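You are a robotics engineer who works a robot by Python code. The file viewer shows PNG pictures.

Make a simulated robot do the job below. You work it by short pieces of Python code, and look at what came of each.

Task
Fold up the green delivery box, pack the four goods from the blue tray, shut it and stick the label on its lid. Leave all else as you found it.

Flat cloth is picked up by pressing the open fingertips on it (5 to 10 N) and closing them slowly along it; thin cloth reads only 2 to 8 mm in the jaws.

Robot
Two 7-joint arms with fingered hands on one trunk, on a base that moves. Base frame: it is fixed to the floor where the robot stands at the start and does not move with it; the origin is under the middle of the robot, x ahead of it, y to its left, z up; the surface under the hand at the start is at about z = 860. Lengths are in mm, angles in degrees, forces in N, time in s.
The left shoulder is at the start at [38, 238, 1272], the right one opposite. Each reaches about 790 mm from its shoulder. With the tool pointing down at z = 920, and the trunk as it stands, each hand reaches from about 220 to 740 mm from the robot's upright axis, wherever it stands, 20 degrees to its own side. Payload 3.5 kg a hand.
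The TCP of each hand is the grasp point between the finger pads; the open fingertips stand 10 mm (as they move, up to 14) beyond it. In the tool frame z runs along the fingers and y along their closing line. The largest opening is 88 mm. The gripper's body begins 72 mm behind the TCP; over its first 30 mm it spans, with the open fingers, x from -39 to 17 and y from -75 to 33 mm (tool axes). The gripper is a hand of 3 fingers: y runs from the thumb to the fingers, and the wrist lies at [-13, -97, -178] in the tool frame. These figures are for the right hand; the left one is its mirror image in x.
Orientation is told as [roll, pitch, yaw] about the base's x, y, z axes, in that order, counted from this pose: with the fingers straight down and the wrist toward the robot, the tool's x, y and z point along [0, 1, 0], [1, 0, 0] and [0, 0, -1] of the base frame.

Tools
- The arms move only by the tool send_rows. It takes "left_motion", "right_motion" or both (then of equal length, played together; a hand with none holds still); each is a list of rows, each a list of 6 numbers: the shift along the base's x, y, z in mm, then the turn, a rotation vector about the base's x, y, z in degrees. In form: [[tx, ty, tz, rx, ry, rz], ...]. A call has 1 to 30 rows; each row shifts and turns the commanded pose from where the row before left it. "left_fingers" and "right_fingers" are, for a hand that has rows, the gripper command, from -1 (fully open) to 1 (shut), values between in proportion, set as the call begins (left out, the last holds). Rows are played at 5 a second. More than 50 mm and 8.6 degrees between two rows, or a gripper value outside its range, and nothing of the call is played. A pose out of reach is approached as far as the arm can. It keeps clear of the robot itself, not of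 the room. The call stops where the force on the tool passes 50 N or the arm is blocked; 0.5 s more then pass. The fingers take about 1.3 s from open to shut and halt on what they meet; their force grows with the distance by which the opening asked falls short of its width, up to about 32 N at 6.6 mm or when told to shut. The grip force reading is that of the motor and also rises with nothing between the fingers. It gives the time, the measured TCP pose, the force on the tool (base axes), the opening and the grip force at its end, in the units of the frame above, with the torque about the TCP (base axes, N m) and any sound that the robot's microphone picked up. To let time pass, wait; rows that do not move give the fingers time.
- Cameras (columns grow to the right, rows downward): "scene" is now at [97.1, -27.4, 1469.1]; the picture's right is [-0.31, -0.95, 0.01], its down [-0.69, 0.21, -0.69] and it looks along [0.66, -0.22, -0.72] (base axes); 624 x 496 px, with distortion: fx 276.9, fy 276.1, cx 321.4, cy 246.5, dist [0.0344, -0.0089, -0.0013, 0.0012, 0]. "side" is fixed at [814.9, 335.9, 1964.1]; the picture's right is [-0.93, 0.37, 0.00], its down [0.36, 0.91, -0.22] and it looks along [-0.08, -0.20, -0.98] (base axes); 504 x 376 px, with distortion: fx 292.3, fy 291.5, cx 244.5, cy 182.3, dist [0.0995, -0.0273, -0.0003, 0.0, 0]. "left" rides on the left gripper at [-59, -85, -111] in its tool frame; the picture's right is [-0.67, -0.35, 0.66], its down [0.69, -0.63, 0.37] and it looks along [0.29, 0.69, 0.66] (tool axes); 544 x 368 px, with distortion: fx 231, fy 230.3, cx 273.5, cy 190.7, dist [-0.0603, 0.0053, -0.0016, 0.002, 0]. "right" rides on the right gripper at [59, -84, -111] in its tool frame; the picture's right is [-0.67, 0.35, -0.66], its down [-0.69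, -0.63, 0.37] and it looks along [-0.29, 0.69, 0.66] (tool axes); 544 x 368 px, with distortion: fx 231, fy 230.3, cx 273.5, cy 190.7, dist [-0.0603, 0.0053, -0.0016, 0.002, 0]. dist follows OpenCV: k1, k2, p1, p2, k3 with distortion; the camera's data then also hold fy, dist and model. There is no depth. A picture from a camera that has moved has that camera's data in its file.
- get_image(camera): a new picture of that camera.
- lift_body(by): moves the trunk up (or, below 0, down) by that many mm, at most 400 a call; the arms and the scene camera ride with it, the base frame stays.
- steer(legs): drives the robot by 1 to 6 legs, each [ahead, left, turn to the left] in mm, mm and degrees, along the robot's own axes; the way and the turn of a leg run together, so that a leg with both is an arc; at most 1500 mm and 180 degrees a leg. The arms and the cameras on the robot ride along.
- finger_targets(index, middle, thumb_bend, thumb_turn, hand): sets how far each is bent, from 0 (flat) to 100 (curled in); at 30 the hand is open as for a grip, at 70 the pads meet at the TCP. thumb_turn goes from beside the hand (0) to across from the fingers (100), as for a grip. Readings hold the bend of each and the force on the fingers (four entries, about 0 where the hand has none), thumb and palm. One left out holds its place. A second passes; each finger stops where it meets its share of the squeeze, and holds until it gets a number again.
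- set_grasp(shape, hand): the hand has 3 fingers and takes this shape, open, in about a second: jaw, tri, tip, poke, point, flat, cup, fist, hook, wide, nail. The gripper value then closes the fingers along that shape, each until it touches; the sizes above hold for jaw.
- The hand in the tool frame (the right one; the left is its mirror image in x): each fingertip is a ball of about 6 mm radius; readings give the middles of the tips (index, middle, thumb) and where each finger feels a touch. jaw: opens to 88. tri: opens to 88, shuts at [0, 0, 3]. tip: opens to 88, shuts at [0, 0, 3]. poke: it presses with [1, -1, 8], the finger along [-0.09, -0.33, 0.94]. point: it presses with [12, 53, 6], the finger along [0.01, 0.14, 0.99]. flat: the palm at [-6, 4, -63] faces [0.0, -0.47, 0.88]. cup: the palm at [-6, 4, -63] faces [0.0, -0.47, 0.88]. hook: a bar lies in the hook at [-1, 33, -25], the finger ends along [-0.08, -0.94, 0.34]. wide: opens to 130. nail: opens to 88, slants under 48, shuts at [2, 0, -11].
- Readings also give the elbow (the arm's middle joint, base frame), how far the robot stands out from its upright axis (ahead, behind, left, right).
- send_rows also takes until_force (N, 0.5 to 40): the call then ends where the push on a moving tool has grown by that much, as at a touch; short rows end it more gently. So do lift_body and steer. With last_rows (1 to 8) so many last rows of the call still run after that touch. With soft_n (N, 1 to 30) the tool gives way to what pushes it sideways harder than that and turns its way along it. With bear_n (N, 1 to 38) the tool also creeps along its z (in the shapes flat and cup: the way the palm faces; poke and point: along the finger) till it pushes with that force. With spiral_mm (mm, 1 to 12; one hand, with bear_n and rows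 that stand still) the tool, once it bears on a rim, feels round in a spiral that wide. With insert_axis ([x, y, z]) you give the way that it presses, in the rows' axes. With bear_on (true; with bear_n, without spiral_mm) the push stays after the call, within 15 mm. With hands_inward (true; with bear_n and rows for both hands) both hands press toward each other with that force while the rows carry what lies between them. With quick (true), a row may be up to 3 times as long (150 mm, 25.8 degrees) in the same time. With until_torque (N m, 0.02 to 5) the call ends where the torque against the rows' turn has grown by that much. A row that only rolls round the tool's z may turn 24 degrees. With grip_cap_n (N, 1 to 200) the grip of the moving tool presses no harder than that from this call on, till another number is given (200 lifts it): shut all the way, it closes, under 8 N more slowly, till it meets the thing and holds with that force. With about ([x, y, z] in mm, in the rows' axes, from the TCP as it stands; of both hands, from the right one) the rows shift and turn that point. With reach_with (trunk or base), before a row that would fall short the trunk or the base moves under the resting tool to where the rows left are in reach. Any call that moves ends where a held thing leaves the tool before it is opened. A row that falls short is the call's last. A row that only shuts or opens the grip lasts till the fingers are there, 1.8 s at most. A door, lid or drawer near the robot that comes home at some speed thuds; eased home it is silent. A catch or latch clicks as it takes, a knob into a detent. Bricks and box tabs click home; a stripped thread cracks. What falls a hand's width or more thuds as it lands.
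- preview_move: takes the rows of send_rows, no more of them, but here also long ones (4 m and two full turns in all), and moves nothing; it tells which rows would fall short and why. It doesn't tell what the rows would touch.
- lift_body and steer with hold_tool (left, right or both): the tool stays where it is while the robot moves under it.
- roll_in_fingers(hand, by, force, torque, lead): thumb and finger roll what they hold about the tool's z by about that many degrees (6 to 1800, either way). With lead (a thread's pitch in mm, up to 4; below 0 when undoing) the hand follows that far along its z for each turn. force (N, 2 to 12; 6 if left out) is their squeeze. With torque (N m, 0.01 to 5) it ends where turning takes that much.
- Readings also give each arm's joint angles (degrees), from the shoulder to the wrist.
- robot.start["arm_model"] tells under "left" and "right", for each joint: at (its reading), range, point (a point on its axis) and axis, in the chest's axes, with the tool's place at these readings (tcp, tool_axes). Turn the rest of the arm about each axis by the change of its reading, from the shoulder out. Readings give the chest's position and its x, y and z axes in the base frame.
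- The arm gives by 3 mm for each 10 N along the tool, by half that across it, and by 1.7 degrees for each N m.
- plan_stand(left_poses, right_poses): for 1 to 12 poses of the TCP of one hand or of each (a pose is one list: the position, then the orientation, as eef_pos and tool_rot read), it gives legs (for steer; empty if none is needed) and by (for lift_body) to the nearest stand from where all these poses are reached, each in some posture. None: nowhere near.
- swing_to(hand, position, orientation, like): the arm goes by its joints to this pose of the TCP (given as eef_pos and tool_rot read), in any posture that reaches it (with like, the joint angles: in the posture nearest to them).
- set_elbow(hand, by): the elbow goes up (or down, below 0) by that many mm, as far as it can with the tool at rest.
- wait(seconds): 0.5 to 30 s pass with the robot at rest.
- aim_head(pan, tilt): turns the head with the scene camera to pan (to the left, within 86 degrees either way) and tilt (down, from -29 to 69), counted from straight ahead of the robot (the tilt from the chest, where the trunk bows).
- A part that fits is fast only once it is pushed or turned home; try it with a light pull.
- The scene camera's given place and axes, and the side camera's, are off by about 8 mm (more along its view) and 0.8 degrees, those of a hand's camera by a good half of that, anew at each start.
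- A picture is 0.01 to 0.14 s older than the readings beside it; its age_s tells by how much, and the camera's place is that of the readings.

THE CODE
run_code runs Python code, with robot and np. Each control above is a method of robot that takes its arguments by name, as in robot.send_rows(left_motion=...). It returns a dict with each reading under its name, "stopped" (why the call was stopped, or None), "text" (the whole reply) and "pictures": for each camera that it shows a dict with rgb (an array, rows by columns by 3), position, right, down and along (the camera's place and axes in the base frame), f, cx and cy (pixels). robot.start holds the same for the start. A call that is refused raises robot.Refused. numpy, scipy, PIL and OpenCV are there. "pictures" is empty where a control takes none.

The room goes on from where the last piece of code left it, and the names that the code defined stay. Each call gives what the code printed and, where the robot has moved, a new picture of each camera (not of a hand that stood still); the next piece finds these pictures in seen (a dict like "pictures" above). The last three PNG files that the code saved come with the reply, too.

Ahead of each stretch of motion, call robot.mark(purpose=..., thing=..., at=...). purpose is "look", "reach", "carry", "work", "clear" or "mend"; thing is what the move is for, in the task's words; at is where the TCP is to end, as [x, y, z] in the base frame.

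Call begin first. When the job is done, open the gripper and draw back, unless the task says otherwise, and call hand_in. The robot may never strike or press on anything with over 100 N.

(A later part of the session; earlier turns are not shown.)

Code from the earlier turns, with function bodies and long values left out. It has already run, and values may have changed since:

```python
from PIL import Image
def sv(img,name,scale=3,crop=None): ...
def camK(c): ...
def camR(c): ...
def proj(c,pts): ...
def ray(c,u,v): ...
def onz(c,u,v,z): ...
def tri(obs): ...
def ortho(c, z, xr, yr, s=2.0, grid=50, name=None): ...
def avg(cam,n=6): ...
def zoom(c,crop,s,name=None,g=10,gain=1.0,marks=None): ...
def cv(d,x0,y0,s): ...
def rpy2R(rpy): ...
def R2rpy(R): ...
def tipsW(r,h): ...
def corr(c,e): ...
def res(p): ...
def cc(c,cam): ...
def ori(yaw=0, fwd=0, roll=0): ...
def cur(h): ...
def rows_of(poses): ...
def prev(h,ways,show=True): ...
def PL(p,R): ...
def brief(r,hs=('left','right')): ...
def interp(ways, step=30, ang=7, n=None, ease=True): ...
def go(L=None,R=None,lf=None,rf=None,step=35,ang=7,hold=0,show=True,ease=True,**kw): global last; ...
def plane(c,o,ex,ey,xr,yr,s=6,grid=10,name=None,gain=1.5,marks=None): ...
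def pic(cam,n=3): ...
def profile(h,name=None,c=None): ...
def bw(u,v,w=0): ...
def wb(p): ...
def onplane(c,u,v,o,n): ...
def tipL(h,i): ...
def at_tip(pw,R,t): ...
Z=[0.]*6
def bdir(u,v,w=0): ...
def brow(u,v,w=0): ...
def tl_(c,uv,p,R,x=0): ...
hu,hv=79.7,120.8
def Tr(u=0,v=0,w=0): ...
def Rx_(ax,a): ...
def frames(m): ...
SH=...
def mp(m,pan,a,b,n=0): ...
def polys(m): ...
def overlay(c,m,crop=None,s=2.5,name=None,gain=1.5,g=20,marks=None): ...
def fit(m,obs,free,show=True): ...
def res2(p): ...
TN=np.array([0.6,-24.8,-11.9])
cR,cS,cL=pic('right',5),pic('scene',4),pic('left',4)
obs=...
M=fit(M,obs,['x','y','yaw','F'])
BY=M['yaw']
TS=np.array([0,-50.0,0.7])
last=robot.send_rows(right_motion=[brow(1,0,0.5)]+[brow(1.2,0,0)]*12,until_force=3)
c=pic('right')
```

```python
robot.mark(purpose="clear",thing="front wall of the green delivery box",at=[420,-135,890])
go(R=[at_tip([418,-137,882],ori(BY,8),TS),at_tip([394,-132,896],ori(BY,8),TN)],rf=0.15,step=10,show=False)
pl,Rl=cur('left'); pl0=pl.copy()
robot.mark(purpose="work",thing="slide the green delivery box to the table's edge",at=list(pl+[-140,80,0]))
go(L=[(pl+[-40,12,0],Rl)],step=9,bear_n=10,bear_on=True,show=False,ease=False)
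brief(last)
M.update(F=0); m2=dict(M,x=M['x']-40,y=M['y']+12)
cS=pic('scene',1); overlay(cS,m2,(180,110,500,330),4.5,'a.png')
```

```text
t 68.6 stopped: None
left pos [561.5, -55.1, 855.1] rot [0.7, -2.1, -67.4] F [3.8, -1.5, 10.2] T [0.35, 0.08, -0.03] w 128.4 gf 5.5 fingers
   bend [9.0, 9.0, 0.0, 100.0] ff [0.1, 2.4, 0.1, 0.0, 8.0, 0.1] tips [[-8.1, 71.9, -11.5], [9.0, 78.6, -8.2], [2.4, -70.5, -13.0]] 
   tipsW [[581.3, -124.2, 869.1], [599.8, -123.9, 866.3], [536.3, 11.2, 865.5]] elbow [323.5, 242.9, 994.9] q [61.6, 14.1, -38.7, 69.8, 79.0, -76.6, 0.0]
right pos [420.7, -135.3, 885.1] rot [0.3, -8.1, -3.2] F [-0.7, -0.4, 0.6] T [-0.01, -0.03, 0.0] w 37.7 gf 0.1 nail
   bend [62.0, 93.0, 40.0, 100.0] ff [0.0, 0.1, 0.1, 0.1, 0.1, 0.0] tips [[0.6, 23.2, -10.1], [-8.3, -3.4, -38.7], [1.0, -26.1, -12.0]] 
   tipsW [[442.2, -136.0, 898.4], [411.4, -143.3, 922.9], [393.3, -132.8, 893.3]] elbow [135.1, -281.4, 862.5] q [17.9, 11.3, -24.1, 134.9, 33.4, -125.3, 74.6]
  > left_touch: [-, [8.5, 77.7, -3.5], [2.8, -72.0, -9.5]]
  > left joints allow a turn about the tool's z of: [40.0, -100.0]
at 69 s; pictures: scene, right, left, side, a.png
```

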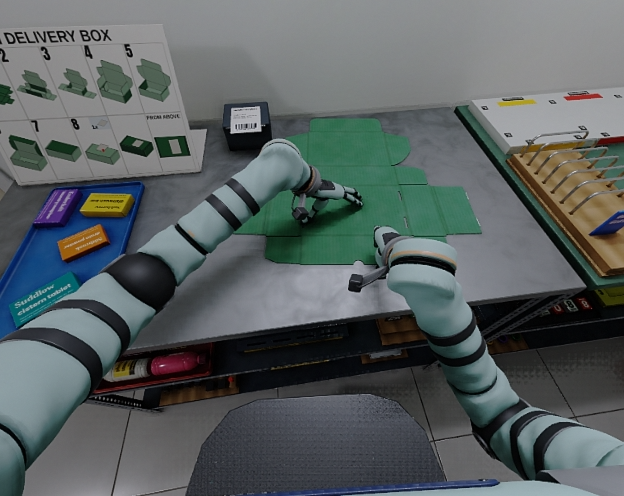

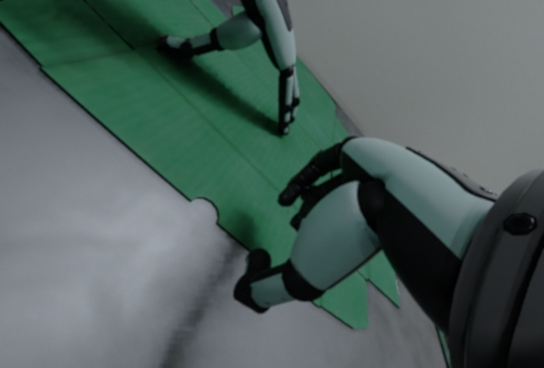

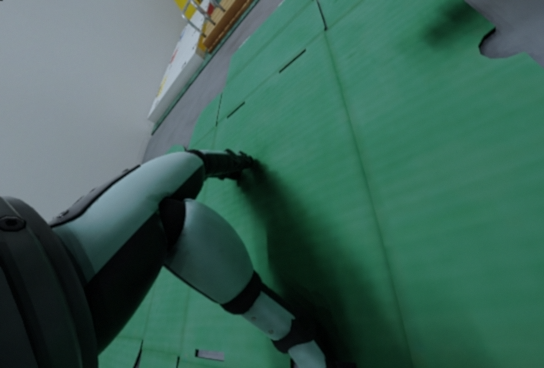

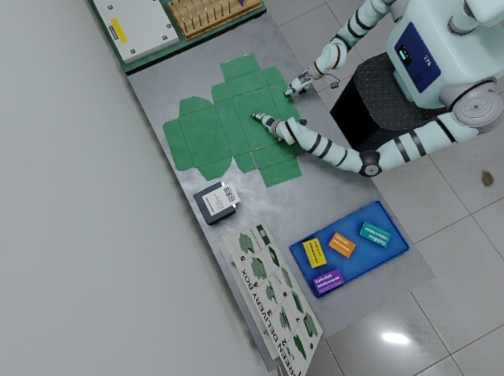

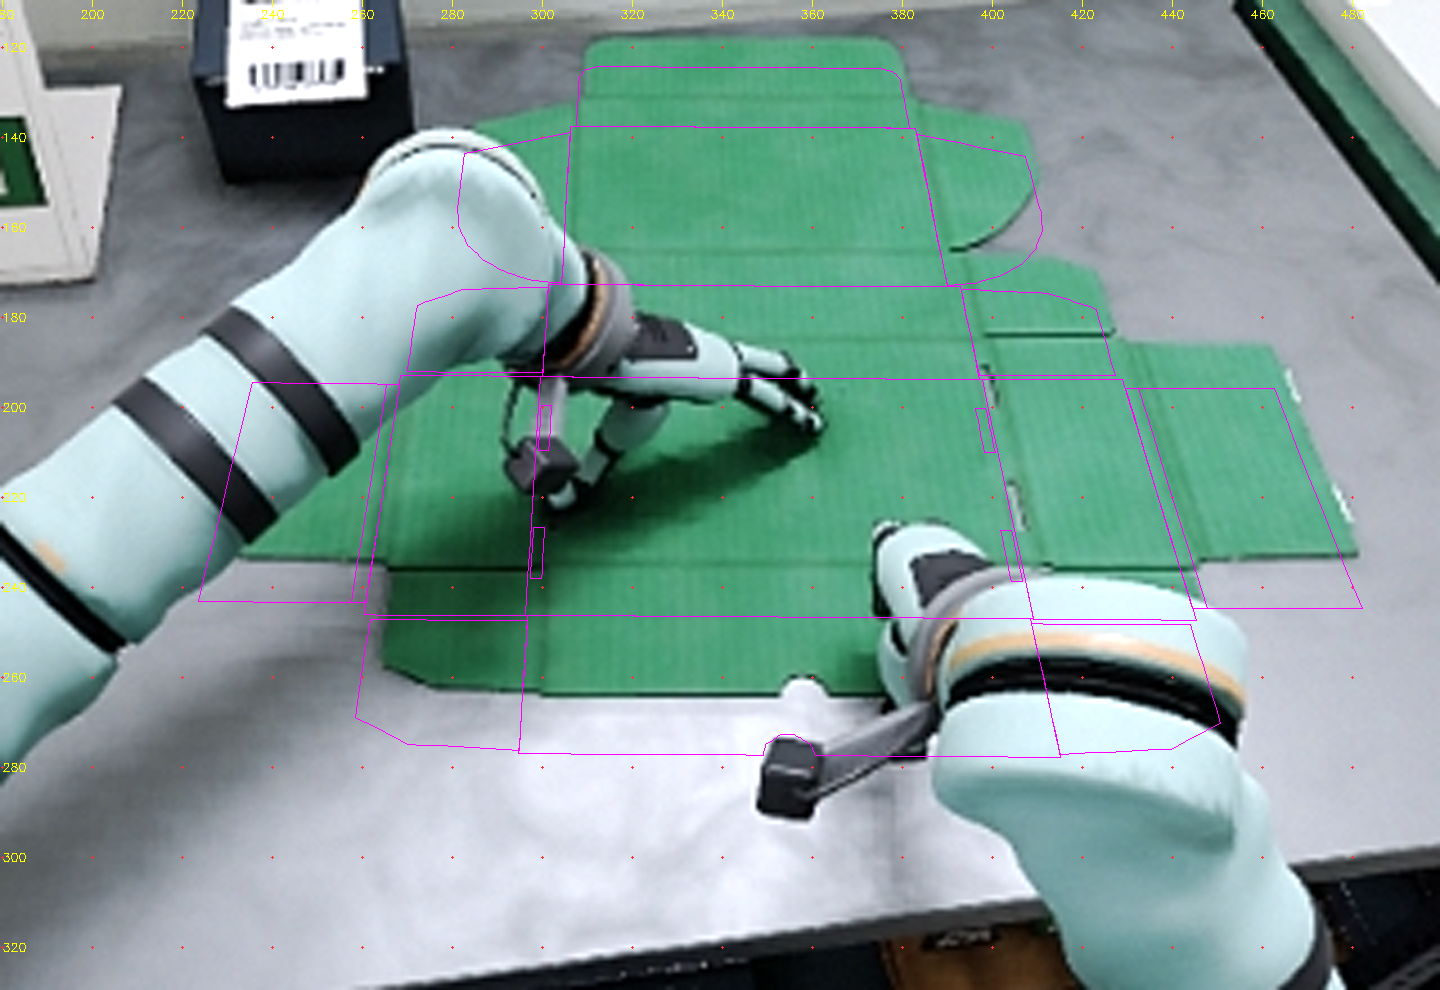

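```python
def short(o): return ' | '.join(l for l in o['text'].split('\n') if 'fingertips' not in l)
def mir(t): return np.array([-t[0],t[1],t[2]])
for h,y,yw,pt in [('left',-100,0,5),('left',-100,-20,5),('left',-100,-20,15),('left',-130,-10,10),('right',40,0,5),('right',40,20,5),('right',-100,0,5)]:
    Rr=ori(yw,pt); t=TN if h=='right' else mir(TN); x=305-0.1*y-45
    ways=[at_tip([x,y,885],Rr,t),at_tip([x,y,848],Rr,t),at_tip([x+30,y,848],Rr,t),at_tip([x+50,y,905],Rr,t),at_tip([x+125,y,915],Rr,t)]
    print(h,y,yw,pt,short(prev(h,ways,False)))
    print('    ',robot.plan_stand(**{h+'_poses':[PL(*w) for w in ways]})['text'].replace('\n',' '))
```

```text
left -100 0 5 left hand would fall short: row 1, 2, 3, 4, 5 (row 1: the arm would meet the other arm; short by 114.0 mm and 28.0 degrees; the last pose is in reach with the trunk moved by -100.0 mm; with reach_with the robot looks for a place from which the rows are in reach)
     legs: [] by: 100.0
left -100 -20 5 left hand would fall short: row 1, 2, 3, 4, 5 (row 1: the arm would meet the other arm; short by 99.0 mm and 17.0 degrees; the last pose is in reach with the trunk moved by -100.0 mm; with reach_with the robot looks for a place from which the rows are in reach)
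     legs: [] by: 100.0
left -100 -20 15 left hand would fall short: row 1, 2, 3, 4, 5 (row 1: the arm would meet the other arm; short by 92.0 mm and 16.0 degrees; the last pose is in reach with the trunk moved by -100.0 mm; with reach_with the robot looks for a place from which the rows are in reach)
     legs: [] by: 100.0
left -130 -10 10 left hand would fall short: row 1, 2, 3, 4, 5 (row 1: the arm would meet the other arm; short by 123.0 mm and 26.0 degrees; the last pose is in reach with the trunk moved by 100.0 mm; with reach_with the robot looks for a place from which the rows are in reach)
     legs: [] by: 100.0
right 40 0 5 every row is in reach
     legs: [] by: 100.0
right 40 20 5 every row is in reach
     legs: [] by: 0.0
right -100 0 5 right hand would fall short: row 1, 2 (row 1: joint 4 at its end (1 is at the shoulder); short by 53.0 mm and 1.0 degrees; another posture of the arm reaches the last pose; with reach_with the robot looks for a place from which the rows are in reach)
     legs: [] by: 100.0
at 69 s; pictures: scene, side
```

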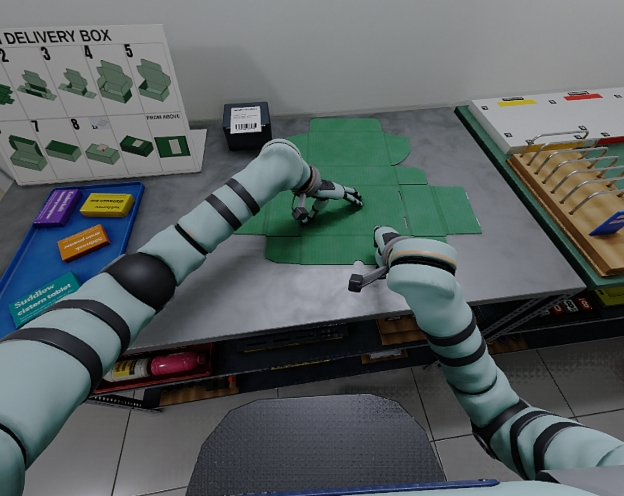

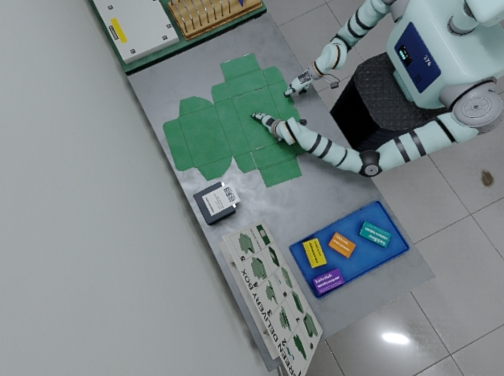

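```python
cR,cS,cL=pic('right',3),pic('scene',3),pic('left',3)
obs=[(cS,('iR',-73,-72.7),(481.3,232.5)),(cS,('iR',73,-72.7),(462.3,186.3)),(cS,('base',42,-117),(400,195.5)),(cS,('base',-42,-117),(405.3,221.8)),(cS,('eFL',-56.5,74.5),(264.7,257.3)),(cS,('wR',122.5,-66),(407,137)),(cS,('lid',0,-112),(391,164.5)),(cS,('F',-74.5,11.6),(352.7,263.5)),(cS,('F',-74.5,-11.6),(363.5,263.5)),
(cR,('F',-74.5,11.6),(191,199.5)),(cR,('F',-74.5,-11.6),(217,223.5))]
M=fit(M,obs,['x','y','yaw'])
BC=np.array([M['x'],M['y'],859.5]); BY=M['yaw']
TI=np.array([0.7,23.6,-10.6]); Rh=ori(BY,-10)
robot.mark(purpose="reach",thing="far edges of the green delivery box's side walls",at=list(bw(66,-210,0)))
pl,Rl=cur('left')
wl=[(pl+[5,5,25],Rl),at_tip(bw(92,235,42),Rh,mir(TI))]; wr=[at_tip(bw(94,-211,30),Rh,TI)]
print(short(prev('left',wl,False)),short(prev('right',wr,False)))
go(L=wl,R=wr,show=False)
last=robot.set_grasp(shape='nail',hand='left')
go(L=[at_tip(bw(92,235,28),Rh,mir(TI)),at_tip(bw(92,235,14),Rh,mir(TI))],R=[at_tip(bw(94,-211,14),Rh,TI)],lf=0.15,step=5,hold=1)
cR,cL=pic('right',1),pic('left',1)
Image.fromarray(np.hstack([overlay(cL,M,(150,100,450,368),2.6),overlay(cR,M,(100,100,400,368),2.6)])).save('a.png')
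```

```text
{'x': 576.9, 'y': -107.5, 'yaw': -2.6} res [-0.5  0.1 -0.6  0.1 -0.6 -0.   0.1  0.1 -0.4 -0.9  0.5  0.5 -0.2  0.7 -0.5  0.4  0.   0.4  0.1  0.8  0.6 -0.5]
every row is in reach every row is in reach
t 84.5 stopped: None
left pos [654.3, 125.3, 867.1] rot [-0.2, 10.4, -2.7] F [-0.2, -0.3, -0.7] T [-0.02, 0.02, 0.01] w 37.3 gf 0.1 nail
   bend [61.0, 93.0, 41.0, 100.0] ff [0.0, 0.0, 0.1, 0.0, 0.0, 0.1] tips [[-0.8, 25.1, -9.9], [7.3, -2.7, -40.3], [-1.5, -24.3, -11.6]] 
   tipsW [[680.7, 123.3, 872.3], [659.3, 132.5, 907.2], [632.4, 124.9, 882.9]] elbow [342.3, 285.1, 1028.4] q [66.2, 24.0, -35.3, 61.5, 63.7, -92.5, 59.7]
right pos [635.9, -320.5, 868.2] rot [0.1, 10.0, -2.7] F [-1.1, 0.3, 0.7] T [-0.05, -0.03, -0.01] w 37.7 gf 0.0 nail
   bend [62.0, 93.0, 40.0, 100.0] ff [0.0, 0.1, 0.1, 0.0, 0.0, 0.0] tips [[0.6, 23.2, -10.1], [-8.2, -2.8, -40.0], [1.0, -26.1, -12.0]] 
   tipsW [[660.5, -321.1, 874.1], [639.7, -329.0, 908.1], [612.4, -318.4, 884.6]] elbow [292.9, -348.1, 981.9] q [50.6, 29.2, -1.6, 69.0, 56.6, -102.0, 39.9]
  > left joints allow a turn about the tool's z of: [60.0, -60.0]
  > right joints allow a turn about the tool's z of: [80.0, -50.0]
at 85 s; pictures: scene, right, left, side, a.png
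```

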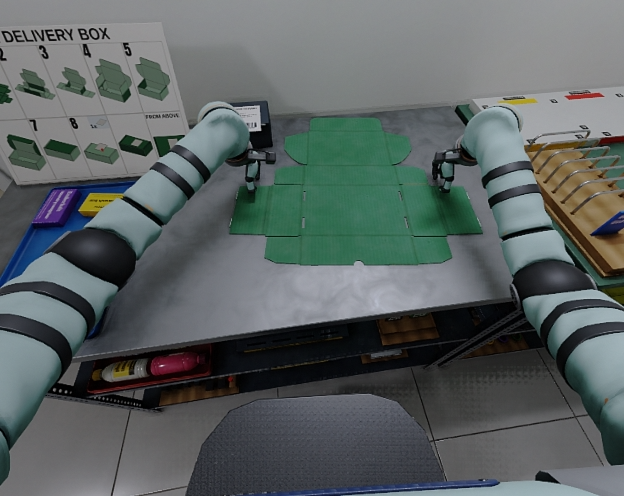

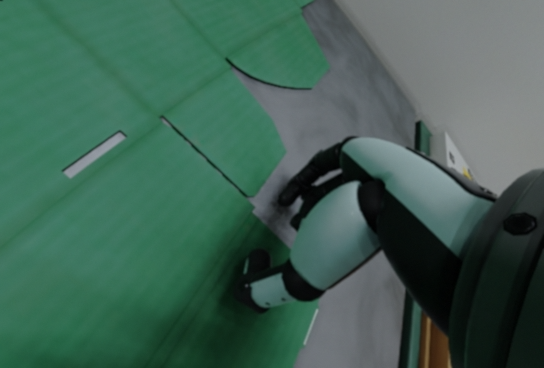

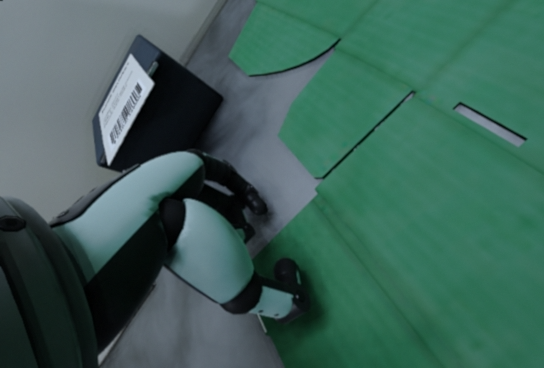

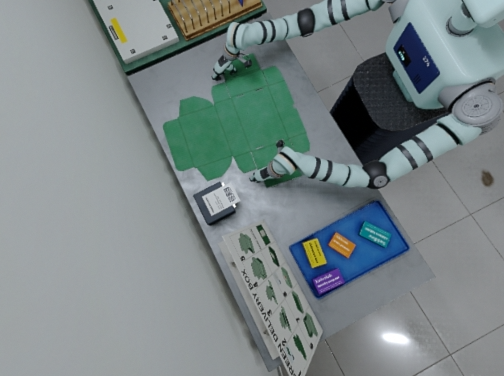

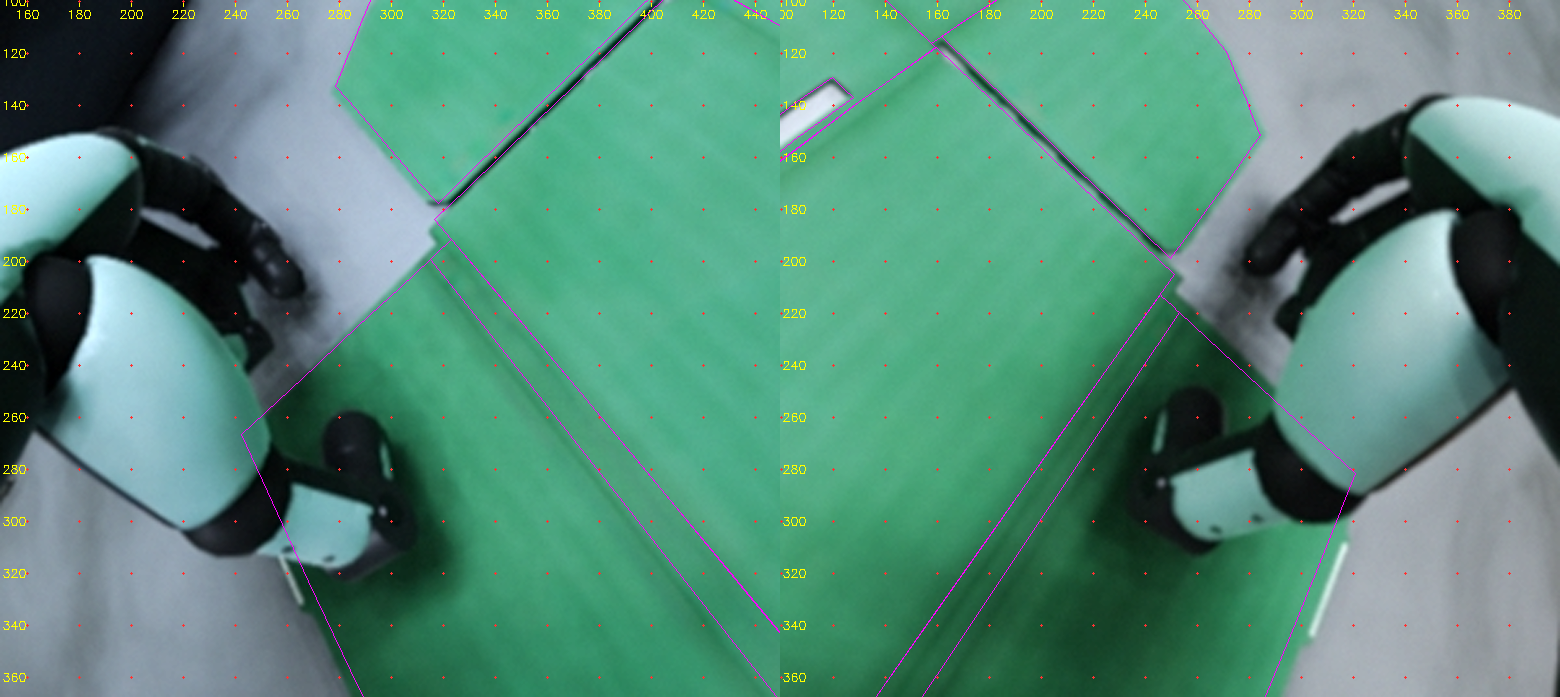

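```python
_fr=frames
def frames(m):
    f=_fr(m); B0=f['base']
    for s,S in((1,'L'),(-1,'R')):
        f['s'+S]=f['o'+S]@Tr(0,s*78.5)@Rx_('x',s*m['s'+S]); f['i'+S]=f['s'+S]@Tr(0,s*7)@Rx_('x',s*m['i'+S])
    return f
for s,S in((1,'L'),(-1,'R')):
    SH['o'+S]=[(-80,0),(80,0),(80,s*78.5),(-80,s*78.5)]; SH['s'+S]=[(-74,0),(74,0),(74,s*7),(-74,s*7)]; SH['i'+S]=[(-74,0),(74,0),(74,s*72.5),(-74,s*72.5)]
robot.mark(purpose="work",thing="pull the green delivery box to the table's edge",at=list(cur('right')[0]+[-145,72,-6]))
last=robot.send_rows(left_motion=[[0,0,-1.5,0,0,0]]*2+[Z]*5,right_motion=[[0,0,-2.2,0,0,0]]*2+[Z]*5,bear_n=2.5)
brief(last)
pl,Rl=cur('left'); pr,Rr=cur('right')
dl=bw(78,235,0)-tipsW(last,'left')[0]; dr=bw(78,-203.5,0)-tipsW(last,'right')[0]; dl[2]=dr[2]=0
if last['left_finger forces'][0]>0.5 and last['right_finger forces'][0]>0.5:
    D=[np.array([0,0,0]),np.array([-60,17,0]),np.array([-128,65,0])]
    go(L=[(pl+dl+d,Rl) for d in D],R=[(pr+dr+d,Rr) for d in D],step=9,bear_n=2.5)
    m2=dict(M,x=M['x']-128,y=M['y']+65)
    cS=pic('scene',1); overlay(cS,m2,(160,130,500,350),4.5,'a.png')
```

```text
t 86.2 stopped: None
left pos [652.5, 124.9, 859.0] rot [0.0, 10.3, -2.7] F [0.1, -0.4, 2.3] T [0.0, -0.1, -0.01] w 37.3 gf 0.1 nail
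   bend [62.0, 93.0, 41.0, 100.0] ff [2.7, 0.0, 0.1, 0.1, 0.0, 0.0] tips [[-0.7, 24.2, -10.5], [7.3, -2.7, -40.3], [-1.5, -24.3, -11.6]] 
   tipsW [[678.1, 123.0, 865.0], [657.4, 132.0, 899.1], [630.6, 124.4, 874.8]] elbow [337.7, 284.8, 1024.8] q [65.5, 23.7, -35.7, 61.1, 62.7, -91.0, 59.2]
right pos [635.8, -321.2, 858.7] rot [0.0, 9.9, -2.7] F [0.0, -0.5, 1.6] T [-0.01, -0.1, 0.01] w 38.6 gf 0.2 nail
   bend [62.0, 93.0, 40.0, 100.0] ff [2.1, 0.0, 0.1, 0.0, 0.1, 0.0] tips [[1.2, 24.1, -10.5], [-8.2, -2.8, -40.0], [1.0, -26.1, -12.0]] 
   tipsW [[661.4, -321.2, 864.9], [639.5, -329.6, 898.6], [612.2, -319.1, 875.0]] elbow [290.7, -344.4, 979.2] q [49.9, 29.0, -2.0, 68.6, 55.8, -100.2, 39.2]
  > left_mean force: [0.56, 0.27, 1.19]
  > left_touch: [[-3.9, 22.9, -5.4], -, -]
  > right_mean force: [0.25, -0.21, 1.34]
  > right_touch: [[4.7, 22.3, -4.6], -, -]
  > left joints allow a turn about the tool's z of: [50.0, -50.0]
  > right joints allow a turn about the tool's z of: [80.0, -50.0]
t 90.8 stopped: None
left pos [510.3, 189.8, 859.0] rot [-0.2, 10.0, -2.8] F [0.6, -1.1, 0.7] T [-0.02, -0.03, -0.03] w 38.2 gf 0.0 nail
   bend [61.0, 93.0, 41.0, 100.0] ff [1.3, 0.0, 0.0, 0.0, 0.0, 0.0] tips [[-1.1, 24.7, -10.8], [7.3, -2.7, -40.3], [-1.5, -24.3, -11.6]] 
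   tipsW [[536.4, 187.5, 865.4], [515.0, 197.0, 899.1], [488.3, 189.4, 874.6]] elbow [249.3, 398.9, 975.5] q [42.3, 41.9, -31.0, 107.5, 72.0, -109.0, 79.0]
right pos [490.4, -249.5, 861.8] rot [0.0, 9.9, -2.8] F [0.9, -0.6, 2.1] T [-0.01, -0.05, -0.01] w 39.1 gf 0.1 nail
   bend [60.0, 93.0, 40.0, 100.0] ff [2.6, 0.0, 0.0, 0.0, 0.0, 0.1] tips [[1.0, 26.1, -10.0], [-8.2, -2.8, -40.0], [1.0, -26.1, -12.0]] 
   tipsW [[517.8, -249.8, 867.2], [494.1, -257.9, 901.7], [466.8, -247.3, 878.1]] elbow [195.4, -339.2, 894.6] q [28.5, 22.2, -2.6, 112.4, 64.7, -129.8, 66.8]
  > left_touch: [[-2.7, 21.6, -5.1], -, -]
  > right_touch: [[0.9, 26.0, -5.8], -, -]
  > left joints allow a turn about the tool's z of: [140.0, -50.0]
  > right joints allow a turn about the tool's z of: [80.0, -140.0]
at 91 s; pictures: scene, right, left, side, a.png
```

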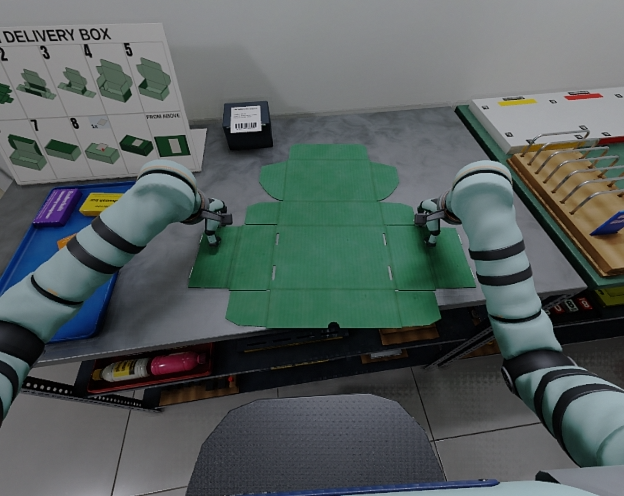

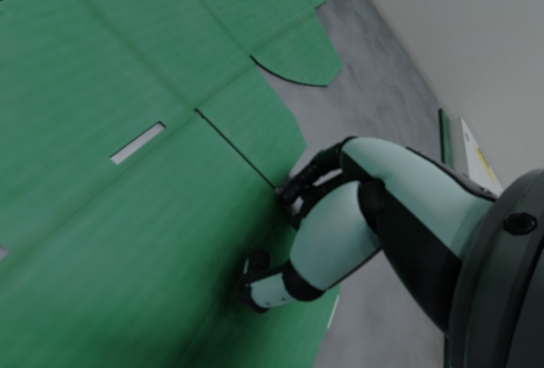

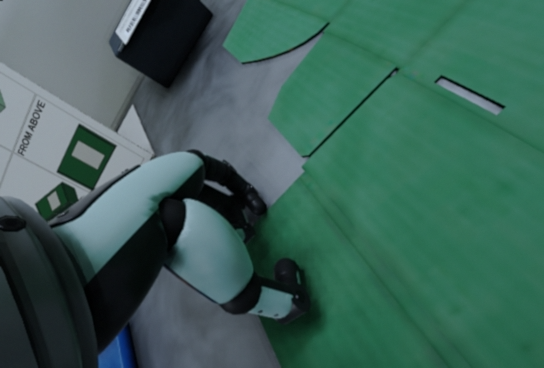

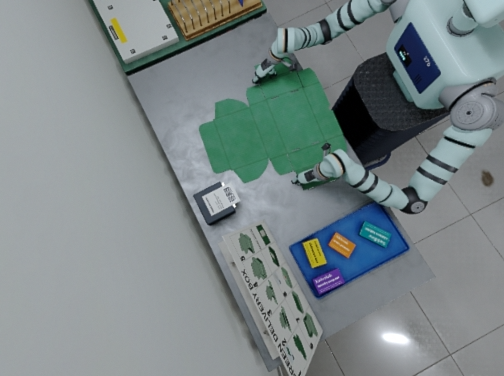

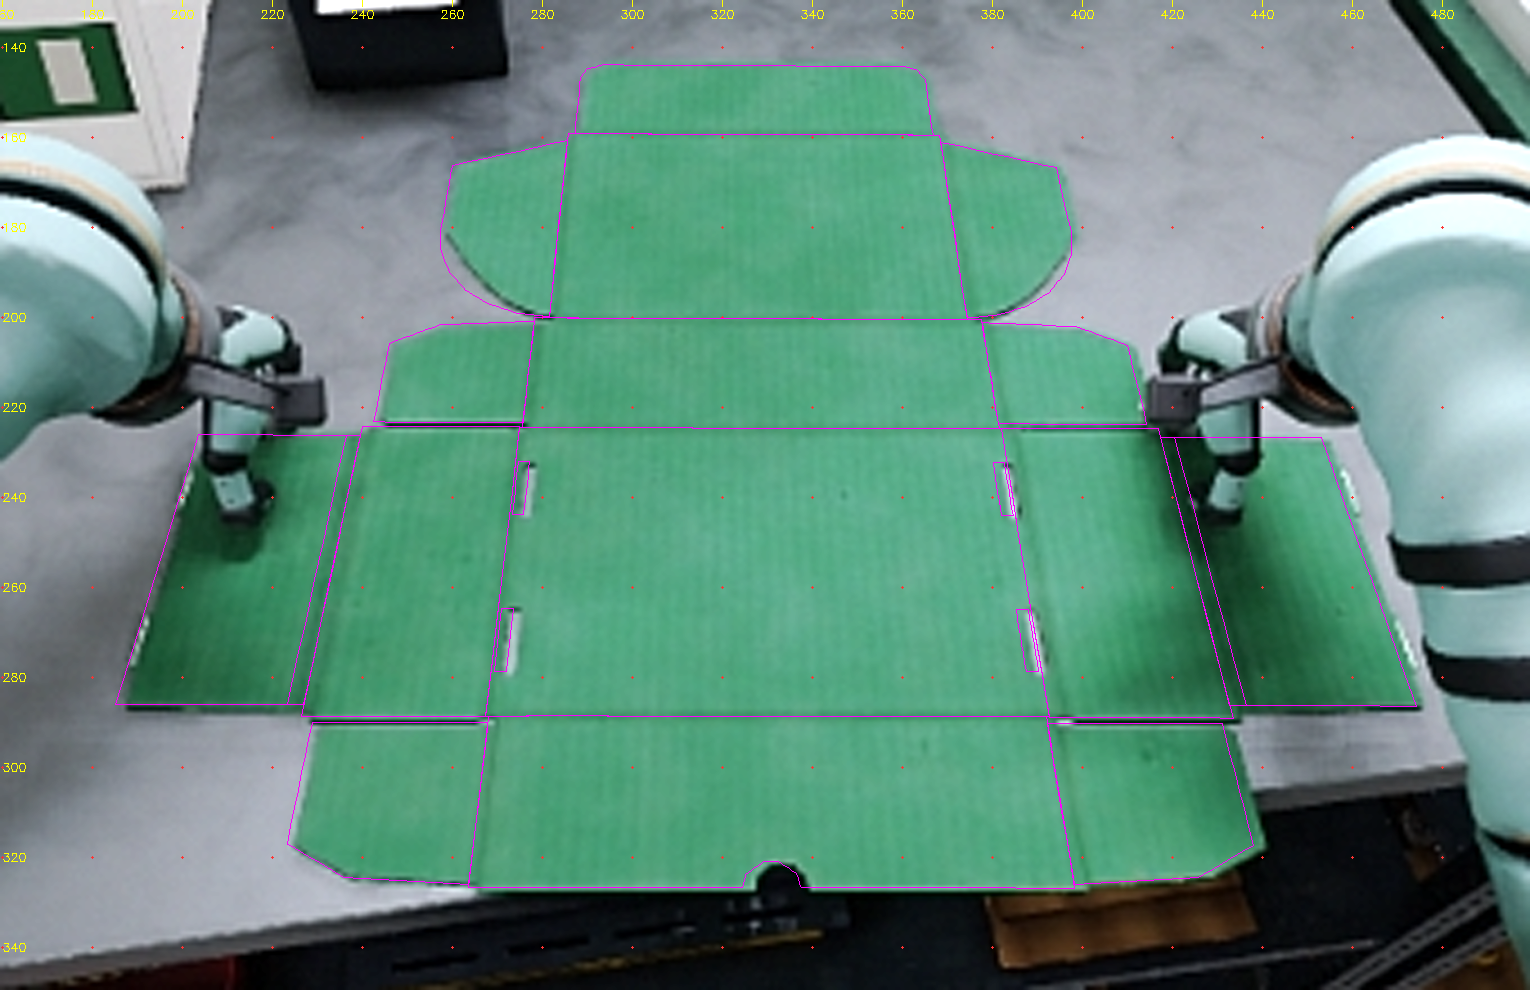

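```python
for s,S in((1,'L'),(-1,'R')):
    SH['w'+S]=[(0,0),(2,s*14),(8,s*25),(18,s*38),(32,s*50),(48,s*59),(67,s*66),(122.5,s*66),(146,0)]
obs=[(cS,('iR',-74,-72.5),(475,286.6)),(cS,('iL',-74,72.5),(187.3,286.5)),(cS,('base',42,-117),(383.7,238)),(cS,('base',-42,-117),(389.3,272)),(cS,('base',42,117),(276.7,238.5)),(cS,('base',-42,117),(273.2,272)),(cS,('eFL',-56.5,74.5),(224.3,317)),(cS,('eFR',-56.5,-74.5),(440.5,317.5)),(cS,('wR',122.5,-66),(395,166.3)),(cS,('F',-74.5,11.6),(326.2,327)),(cS,('F',-74.5,-11.6),(339,327))]
M=fit(M,obs,['x','y','yaw']); BC=np.array([M['x'],M['y'],859.5]); BY=M['yaw']
TNL=np.array([-1.2,-24.5,-11.7])
pl,Rl=cur('left'); pr,Rr=cur('right')
wl=[(pl+[2,0,22],Rl),at_tip(bw(-60,90,42),ori(BY,3),TNL),at_tip(bw(-172,-90,30),ori(BY,12),TNL)]
wr=[(pr+[2,-2,22],Rr),(bw(38,-189,30),ori(BY+85,0))]
print(short(prev('left',wl,False)),short(prev('right',wr,False)))
print(short(prev('left',wl+[at_tip(bw(-170,-90,-9),ori(BY,12),TNL),at_tip(bw(-140,-90,-9),ori(BY,12),TNL),at_tip(bw(-120,-90,45),ori(BY,12),TNL),at_tip(bw(-50,-90,50),ori(BY,12),TNL)],False)))
```

```text
{'x': 448.4, 'y': -45.3, 'yaw': -2.6} res [ 0.8 -0.2 -0.6 -0.1  0.1  0.3  0.  -0.1 -0.2 -0.4 -0.4 -0.2  0.6  0.5 -0.8 -0.1  0.2  0.6  0.  -0.   0.3 -0.1]
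every row is in reach every row is in reach
every row is in reach
at 91 s; pictures: scene, side
```

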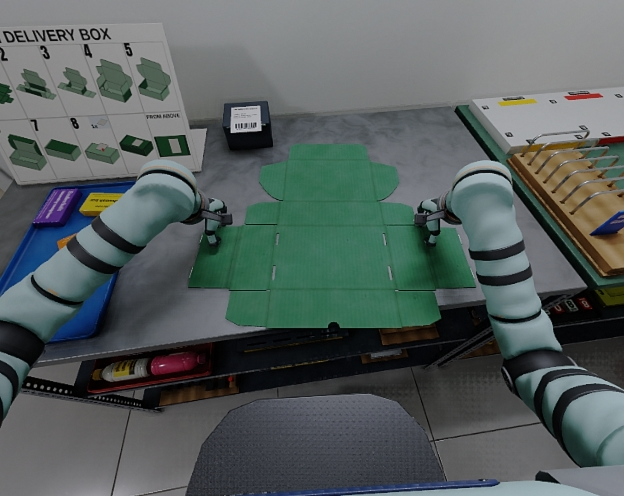

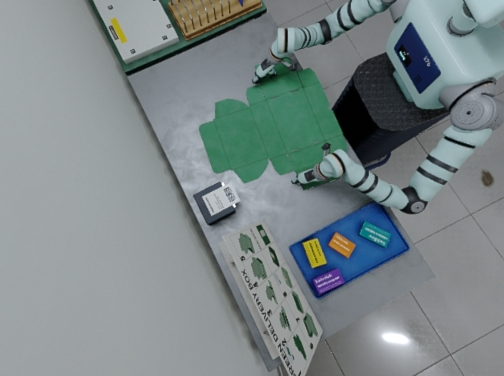

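```python
robot.mark(purpose="reach",thing="front wall of the green delivery box",at=list(wl[-1][0]))
go(L=wl,R=wr,show=False)
last=robot.set_grasp(shape='flat',hand='right')
last=robot.finger_targets(index=0,middle=0,hand='left')
brief(last); print(wb(tipsW(last,'left'))); print(wb(tipsW(last,'right')))
cL=pic('left',2); overlay(cL,M,None,2.6,'a.png',marks=proj(cL,np.vstack([tipsW(last,'left'),tipsW(last,'right')])))
```

```text
t 96.8 stopped: None
left pos [299.0, -127.0, 884.8] rot [0.0, -11.7, -2.4] F [-0.8, 0.3, 1.4] T [-0.02, 0.0, 0.01] w 76.2 gf 0.1 fingers
   bend [18.0, 54.0, 40.0, 100.0] ff [0.1, 0.1, 0.0, 0.1, 0.0, 0.0] tips [[-8.4, 66.4, -11.1], [9.2, 28.0, -5.9], [-1.5, -24.3, -11.6]] 
   tipsW [[361.4, -138.0, 909.1], [325.6, -118.9, 896.3], [272.8, -127.4, 891.2]] elbow [203.4, 142.7, 899.8] q [39.9, -10.0, -71.5, 111.5, 48.4, -163.1, 141.3]
right pos [478.8, -237.4, 889.2] rot [0.2, 0.1, 82.6] F [-0.4, 0.2, -0.2] T [0.01, 0.0, 0.0] w 0.0 gf 0.0 flat
   bend [0.0, 0.0, 33.0, 0.0] ff [0.0, 0.0, 0.0, 0.0, 0.0, 0.1] tips [[10.0, 80.9, -19.5], [-8.9, 89.1, -15.8], [33.9, 48.0, -40.7]] 
   tipsW [[479.4, -155.9, 908.6], [499.2, -150.2, 904.8], [451.5, -185.4, 929.9]] elbow [226.1, -376.0, 935.8] q [35.1, 30.8, 2.3, 97.1, 118.1, -132.7, -5.7]
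  > left_mean force: [-0.04, 0.03, -0.26]
  > right_mean force: [0.05, -0.21, -0.12]
[[ -82.8  -96.5   49.6]
 [-119.4  -79.    36.8]
 [-171.7  -89.9   31.7]]
[[  35.9 -109.1   49.1]
 [  55.4 -102.5   45.3]
 [   9.4 -139.8   70.4]]
at 97 s; pictures: scene, right, left, side, a.png
```

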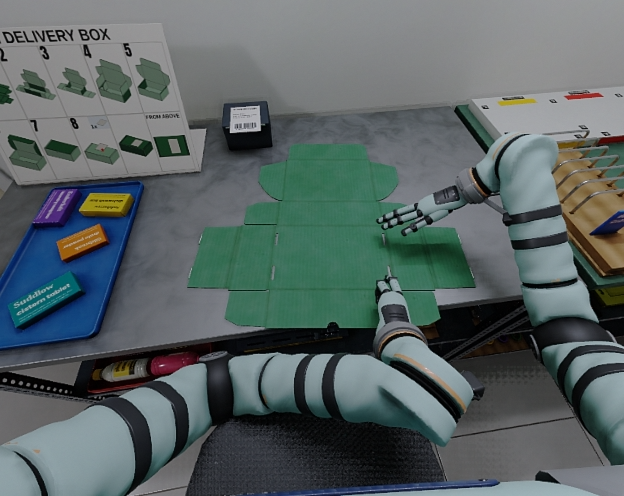

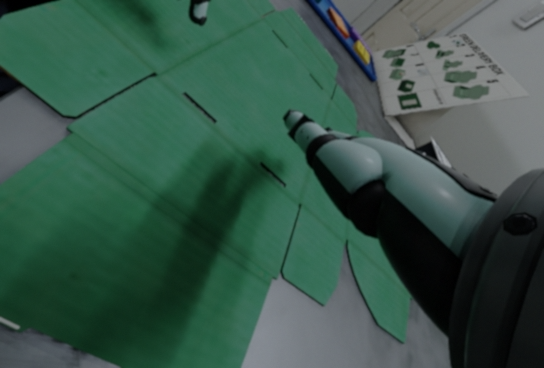

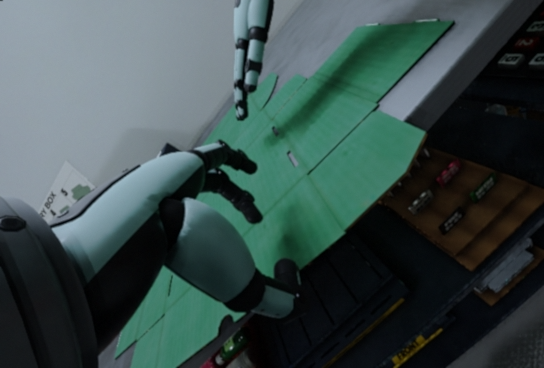

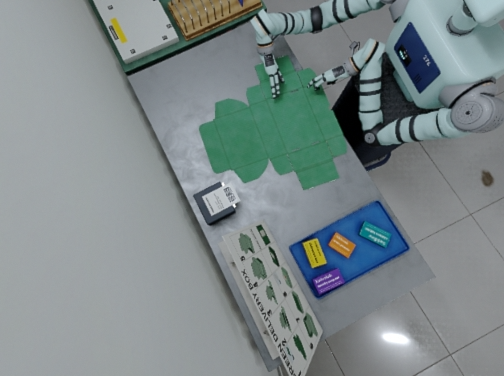

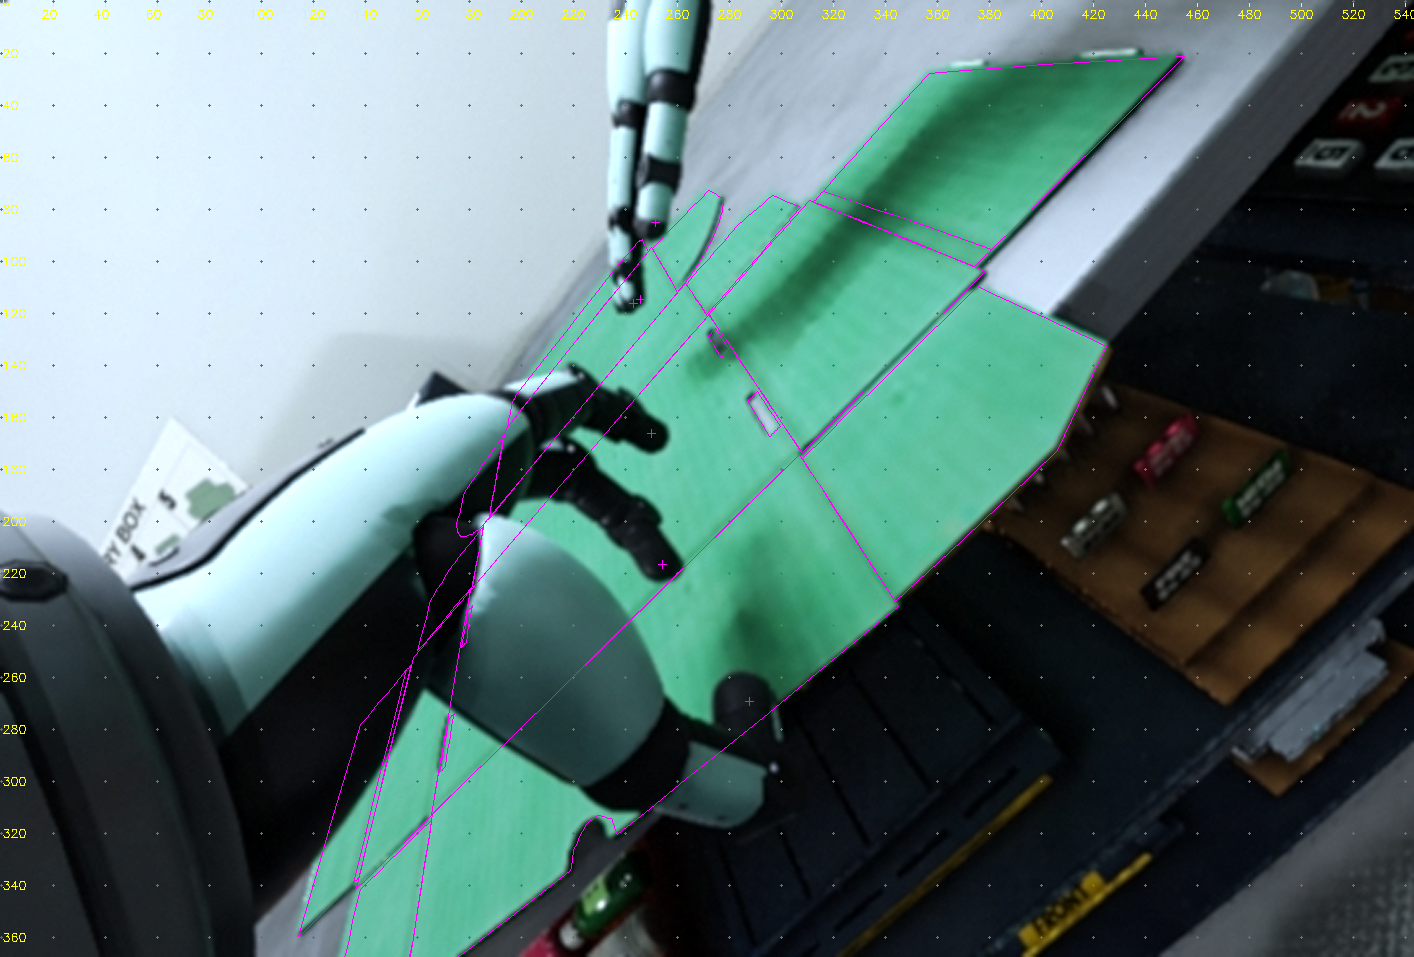

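```python
pr,Rr=cur('right')
robot.mark(purpose="work",thing="hold the base of the green delivery box",at=list(pr+[0,0,-38]))
go(R=[(pr+bdir(-5,2,-35),Rr)],step=10,show=False)
last=robot.send_rows(right_motion=[Z]*4,bear_n=9,bear_on=True,insert_axis=[0,0,-1])
brief(last); print(wb(tipsW(last,'left'))); print(wb(tipsW(last,'right')))
```

```text
t 99.6 stopped: None
left pos [298.8, -127.0, 884.8] rot [0.0, -11.7, -2.4] F [0.1, 0.7, -0.2] T [-0.02, 0.03, 0.03] w 92.5 gf 0.1 fingers
   bend [0.0, 1.0, 38.0, 100.0] ff [0.1, 0.1, 0.0, 0.0, 0.0, 0.0] tips [[-10.4, 81.1, -20.8], [9.2, 89.2, -17.1], [-1.5, -24.3, -11.6]] 
   tipsW [[373.5, -140.5, 921.6], [383.0, -121.3, 919.6], [272.6, -127.4, 891.2]] elbow [201.8, 139.4, 900.6] q [40.0, -10.0, -71.5, 111.5, 48.5, -163.1, 141.3]
right pos [473.6, -233.9, 846.2] rot [0.0, -0.6, 82.5] F [-1.0, -1.2, 4.9] T [0.39, -0.07, 0.04] w 0.0 gf 0.0 flat
   bend [0.0, 0.0, 70.0, 0.0] ff [0.3, 3.8, 0.0, 0.1, 0.0, 0.0] tips [[9.4, 81.7, -21.0], [-9.0, 90.9, -18.8], [33.9, 48.0, -40.7]] 
   tipsW [[474.9, -151.9, 868.1], [494.4, -145.2, 866.0], [446.2, -182.3, 887.4]] elbow [210.3, -352.3, 909.5] q [31.2, 25.1, 5.0, 95.3, 111.0, -131.7, -12.9]
  > left_mean force: [0.23, -0.13, -0.17]
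  > right_mean force: [-0.22, -1.18, 2.97]
  > right_touch: [-, [-8.5, 90.7, -14.5], -]
  > right joints allow a turn about the tool's z of: [110.0, -210.0]
[[ -70.5  -98.5   62.1]
 [ -61.9  -78.9   60.1]
 [-171.9  -89.9   31.7]]
[[  31.3 -105.3    8.6]
 [  50.4  -97.7    6.5]
 [   3.9 -137.    27.9]]
at 100 s; pictures: scene, right, left, side
```

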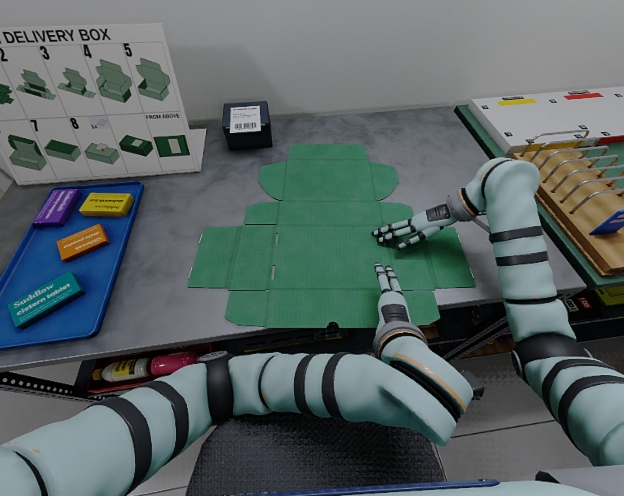

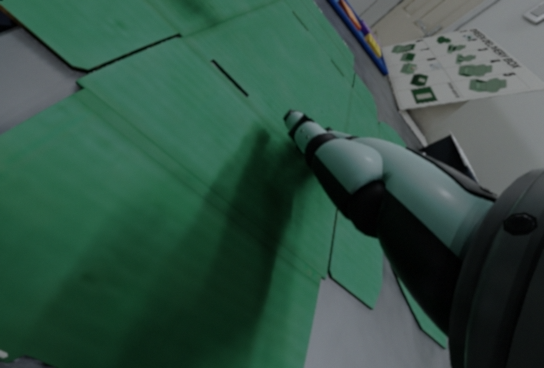

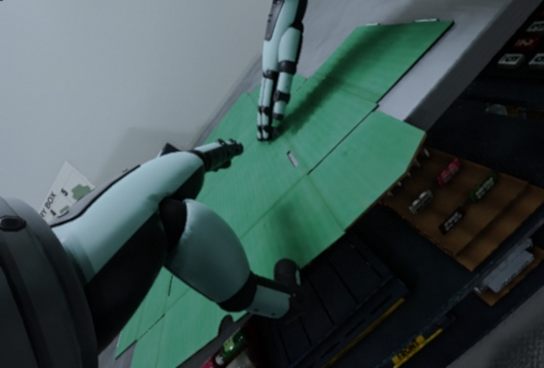

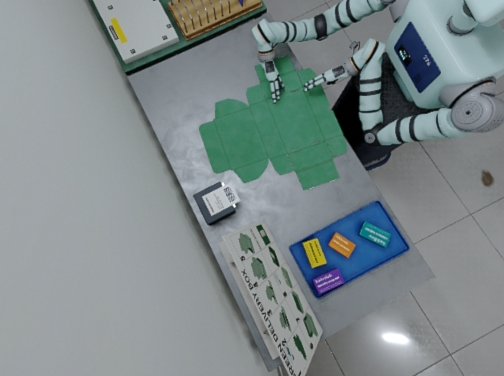

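```python
def arcF(th,rho,v,off=8.5):
    t=np.radians(th); return bw(-hu-rho*np.cos(t)-off*np.sin(t),v,2.7+rho*np.sin(t)-off*np.cos(t))
TNL=np.array([-1.5,-24.3,-11.6]); Rl=ori(BY,12)
robot.mark(purpose="reach",thing="front wall of the green delivery box",at=list(at_tip(bw(-145,-90,-11),Rl,TNL)[0]))
go(L=[at_tip(bw(-170,-90,0),Rl,TNL),at_tip(bw(-163,-90,-11),Rl,TNL),at_tip(bw(-145,-90,-11),Rl,TNL)],step=9,show=False)
brief(last,('left',)); print(wb(tipsW(last,'left')))
if not last['stopped']:
    ways=[at_tip(arcF(th,np.interp(th,[0,30,60,90],[65.5,61,56,55]),-90),Rl,TNL) for th in range(0,46,5)]
    robot.mark(purpose="work",thing="fold up the front wall of the green delivery box",at=list(at_tip(arcF(100,55,-90),Rl,TNL)[0]))
    go(L=ways,step=7); print(wb(tipsW(last,'left')))
    cS=pic('scene',1); overlay(cS,dict(M,F=45),(160,130,500,350),4.5,'a.png')
```

```text
t 101.9 stopped: None
left pos [326.4, -129.2, 840.9] rot [0.1, -12.3, -2.3] F [0.0, 0.1, -1.0] T [-0.01, 0.0, -0.02] w 92.4 gf 0.6 fingers
   bend [0.0, 1.0, 38.0, 100.0] ff [0.0, 0.0, 0.0, 0.0, 0.6, 0.0] tips [[-10.4, 81.1, -20.8], [9.2, 89.2, -17.1], [-1.0, -26.6, -11.1]] 
   tipsW [[400.7, -142.6, 878.5], [410.2, -123.4, 876.6], [298.0, -129.1, 846.1]] elbow [272.9, 160.5, 941.7] q [55.4, -2.2, -79.4, 105.2, 55.2, -148.3, 150.4]
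  > left_touch: [-, -, [3.0, -33.2, -28.3]]
  > right_touch: [[10.1, 80.9, -14.9], [-8.6, 90.7, -15.0], -]
  > left joints allow a turn about the tool's z of: [110.0, -10.0]
[[ -43.2  -99.4   19. ]
 [ -34.6  -79.7   17.1]
 [-146.5  -90.4  -13.4]]
t 104.4 stopped: None
left pos [340.9, -129.0, 891.8] rot [0.1, -12.0, -2.9] F [-7.7, 0.0, -1.5] T [0.01, -0.11, 0.01] w 96.6 gf 4.4 fingers
   bend [0.0, 1.0, 38.0, 100.0] ff [0.0, 0.0, 0.1, 0.1, 8.7, 0.0] tips [[-10.4, 81.1, -20.8], [9.2, 89.2, -17.1], [-1.0, -29.9, -11.2]] 
   tipsW [[415.3, -143.2, 929.0], [424.9, -124.1, 927.1], [309.3, -128.4, 896.5]] elbow [289.6, 155.9, 965.0] q [60.2, -2.2, -72.7, 108.7, 69.3, -159.4, 155.6]
  > left_touch: [-, -, [2.2, -40.2, -21.9]]
  > right_touch: [[10.5, 82.1, -16.0], [-11.3, 88.6, -14.0], -]
  > left joints allow a turn about the tool's z of: [230.0, 0.0]
[[ -28.7  -99.3   69.5]
 [ -19.9  -79.8   67.6]
 [-135.2  -89.3   37. ]]
at 104 s; pictures: scene, right, left, side, a.png
```

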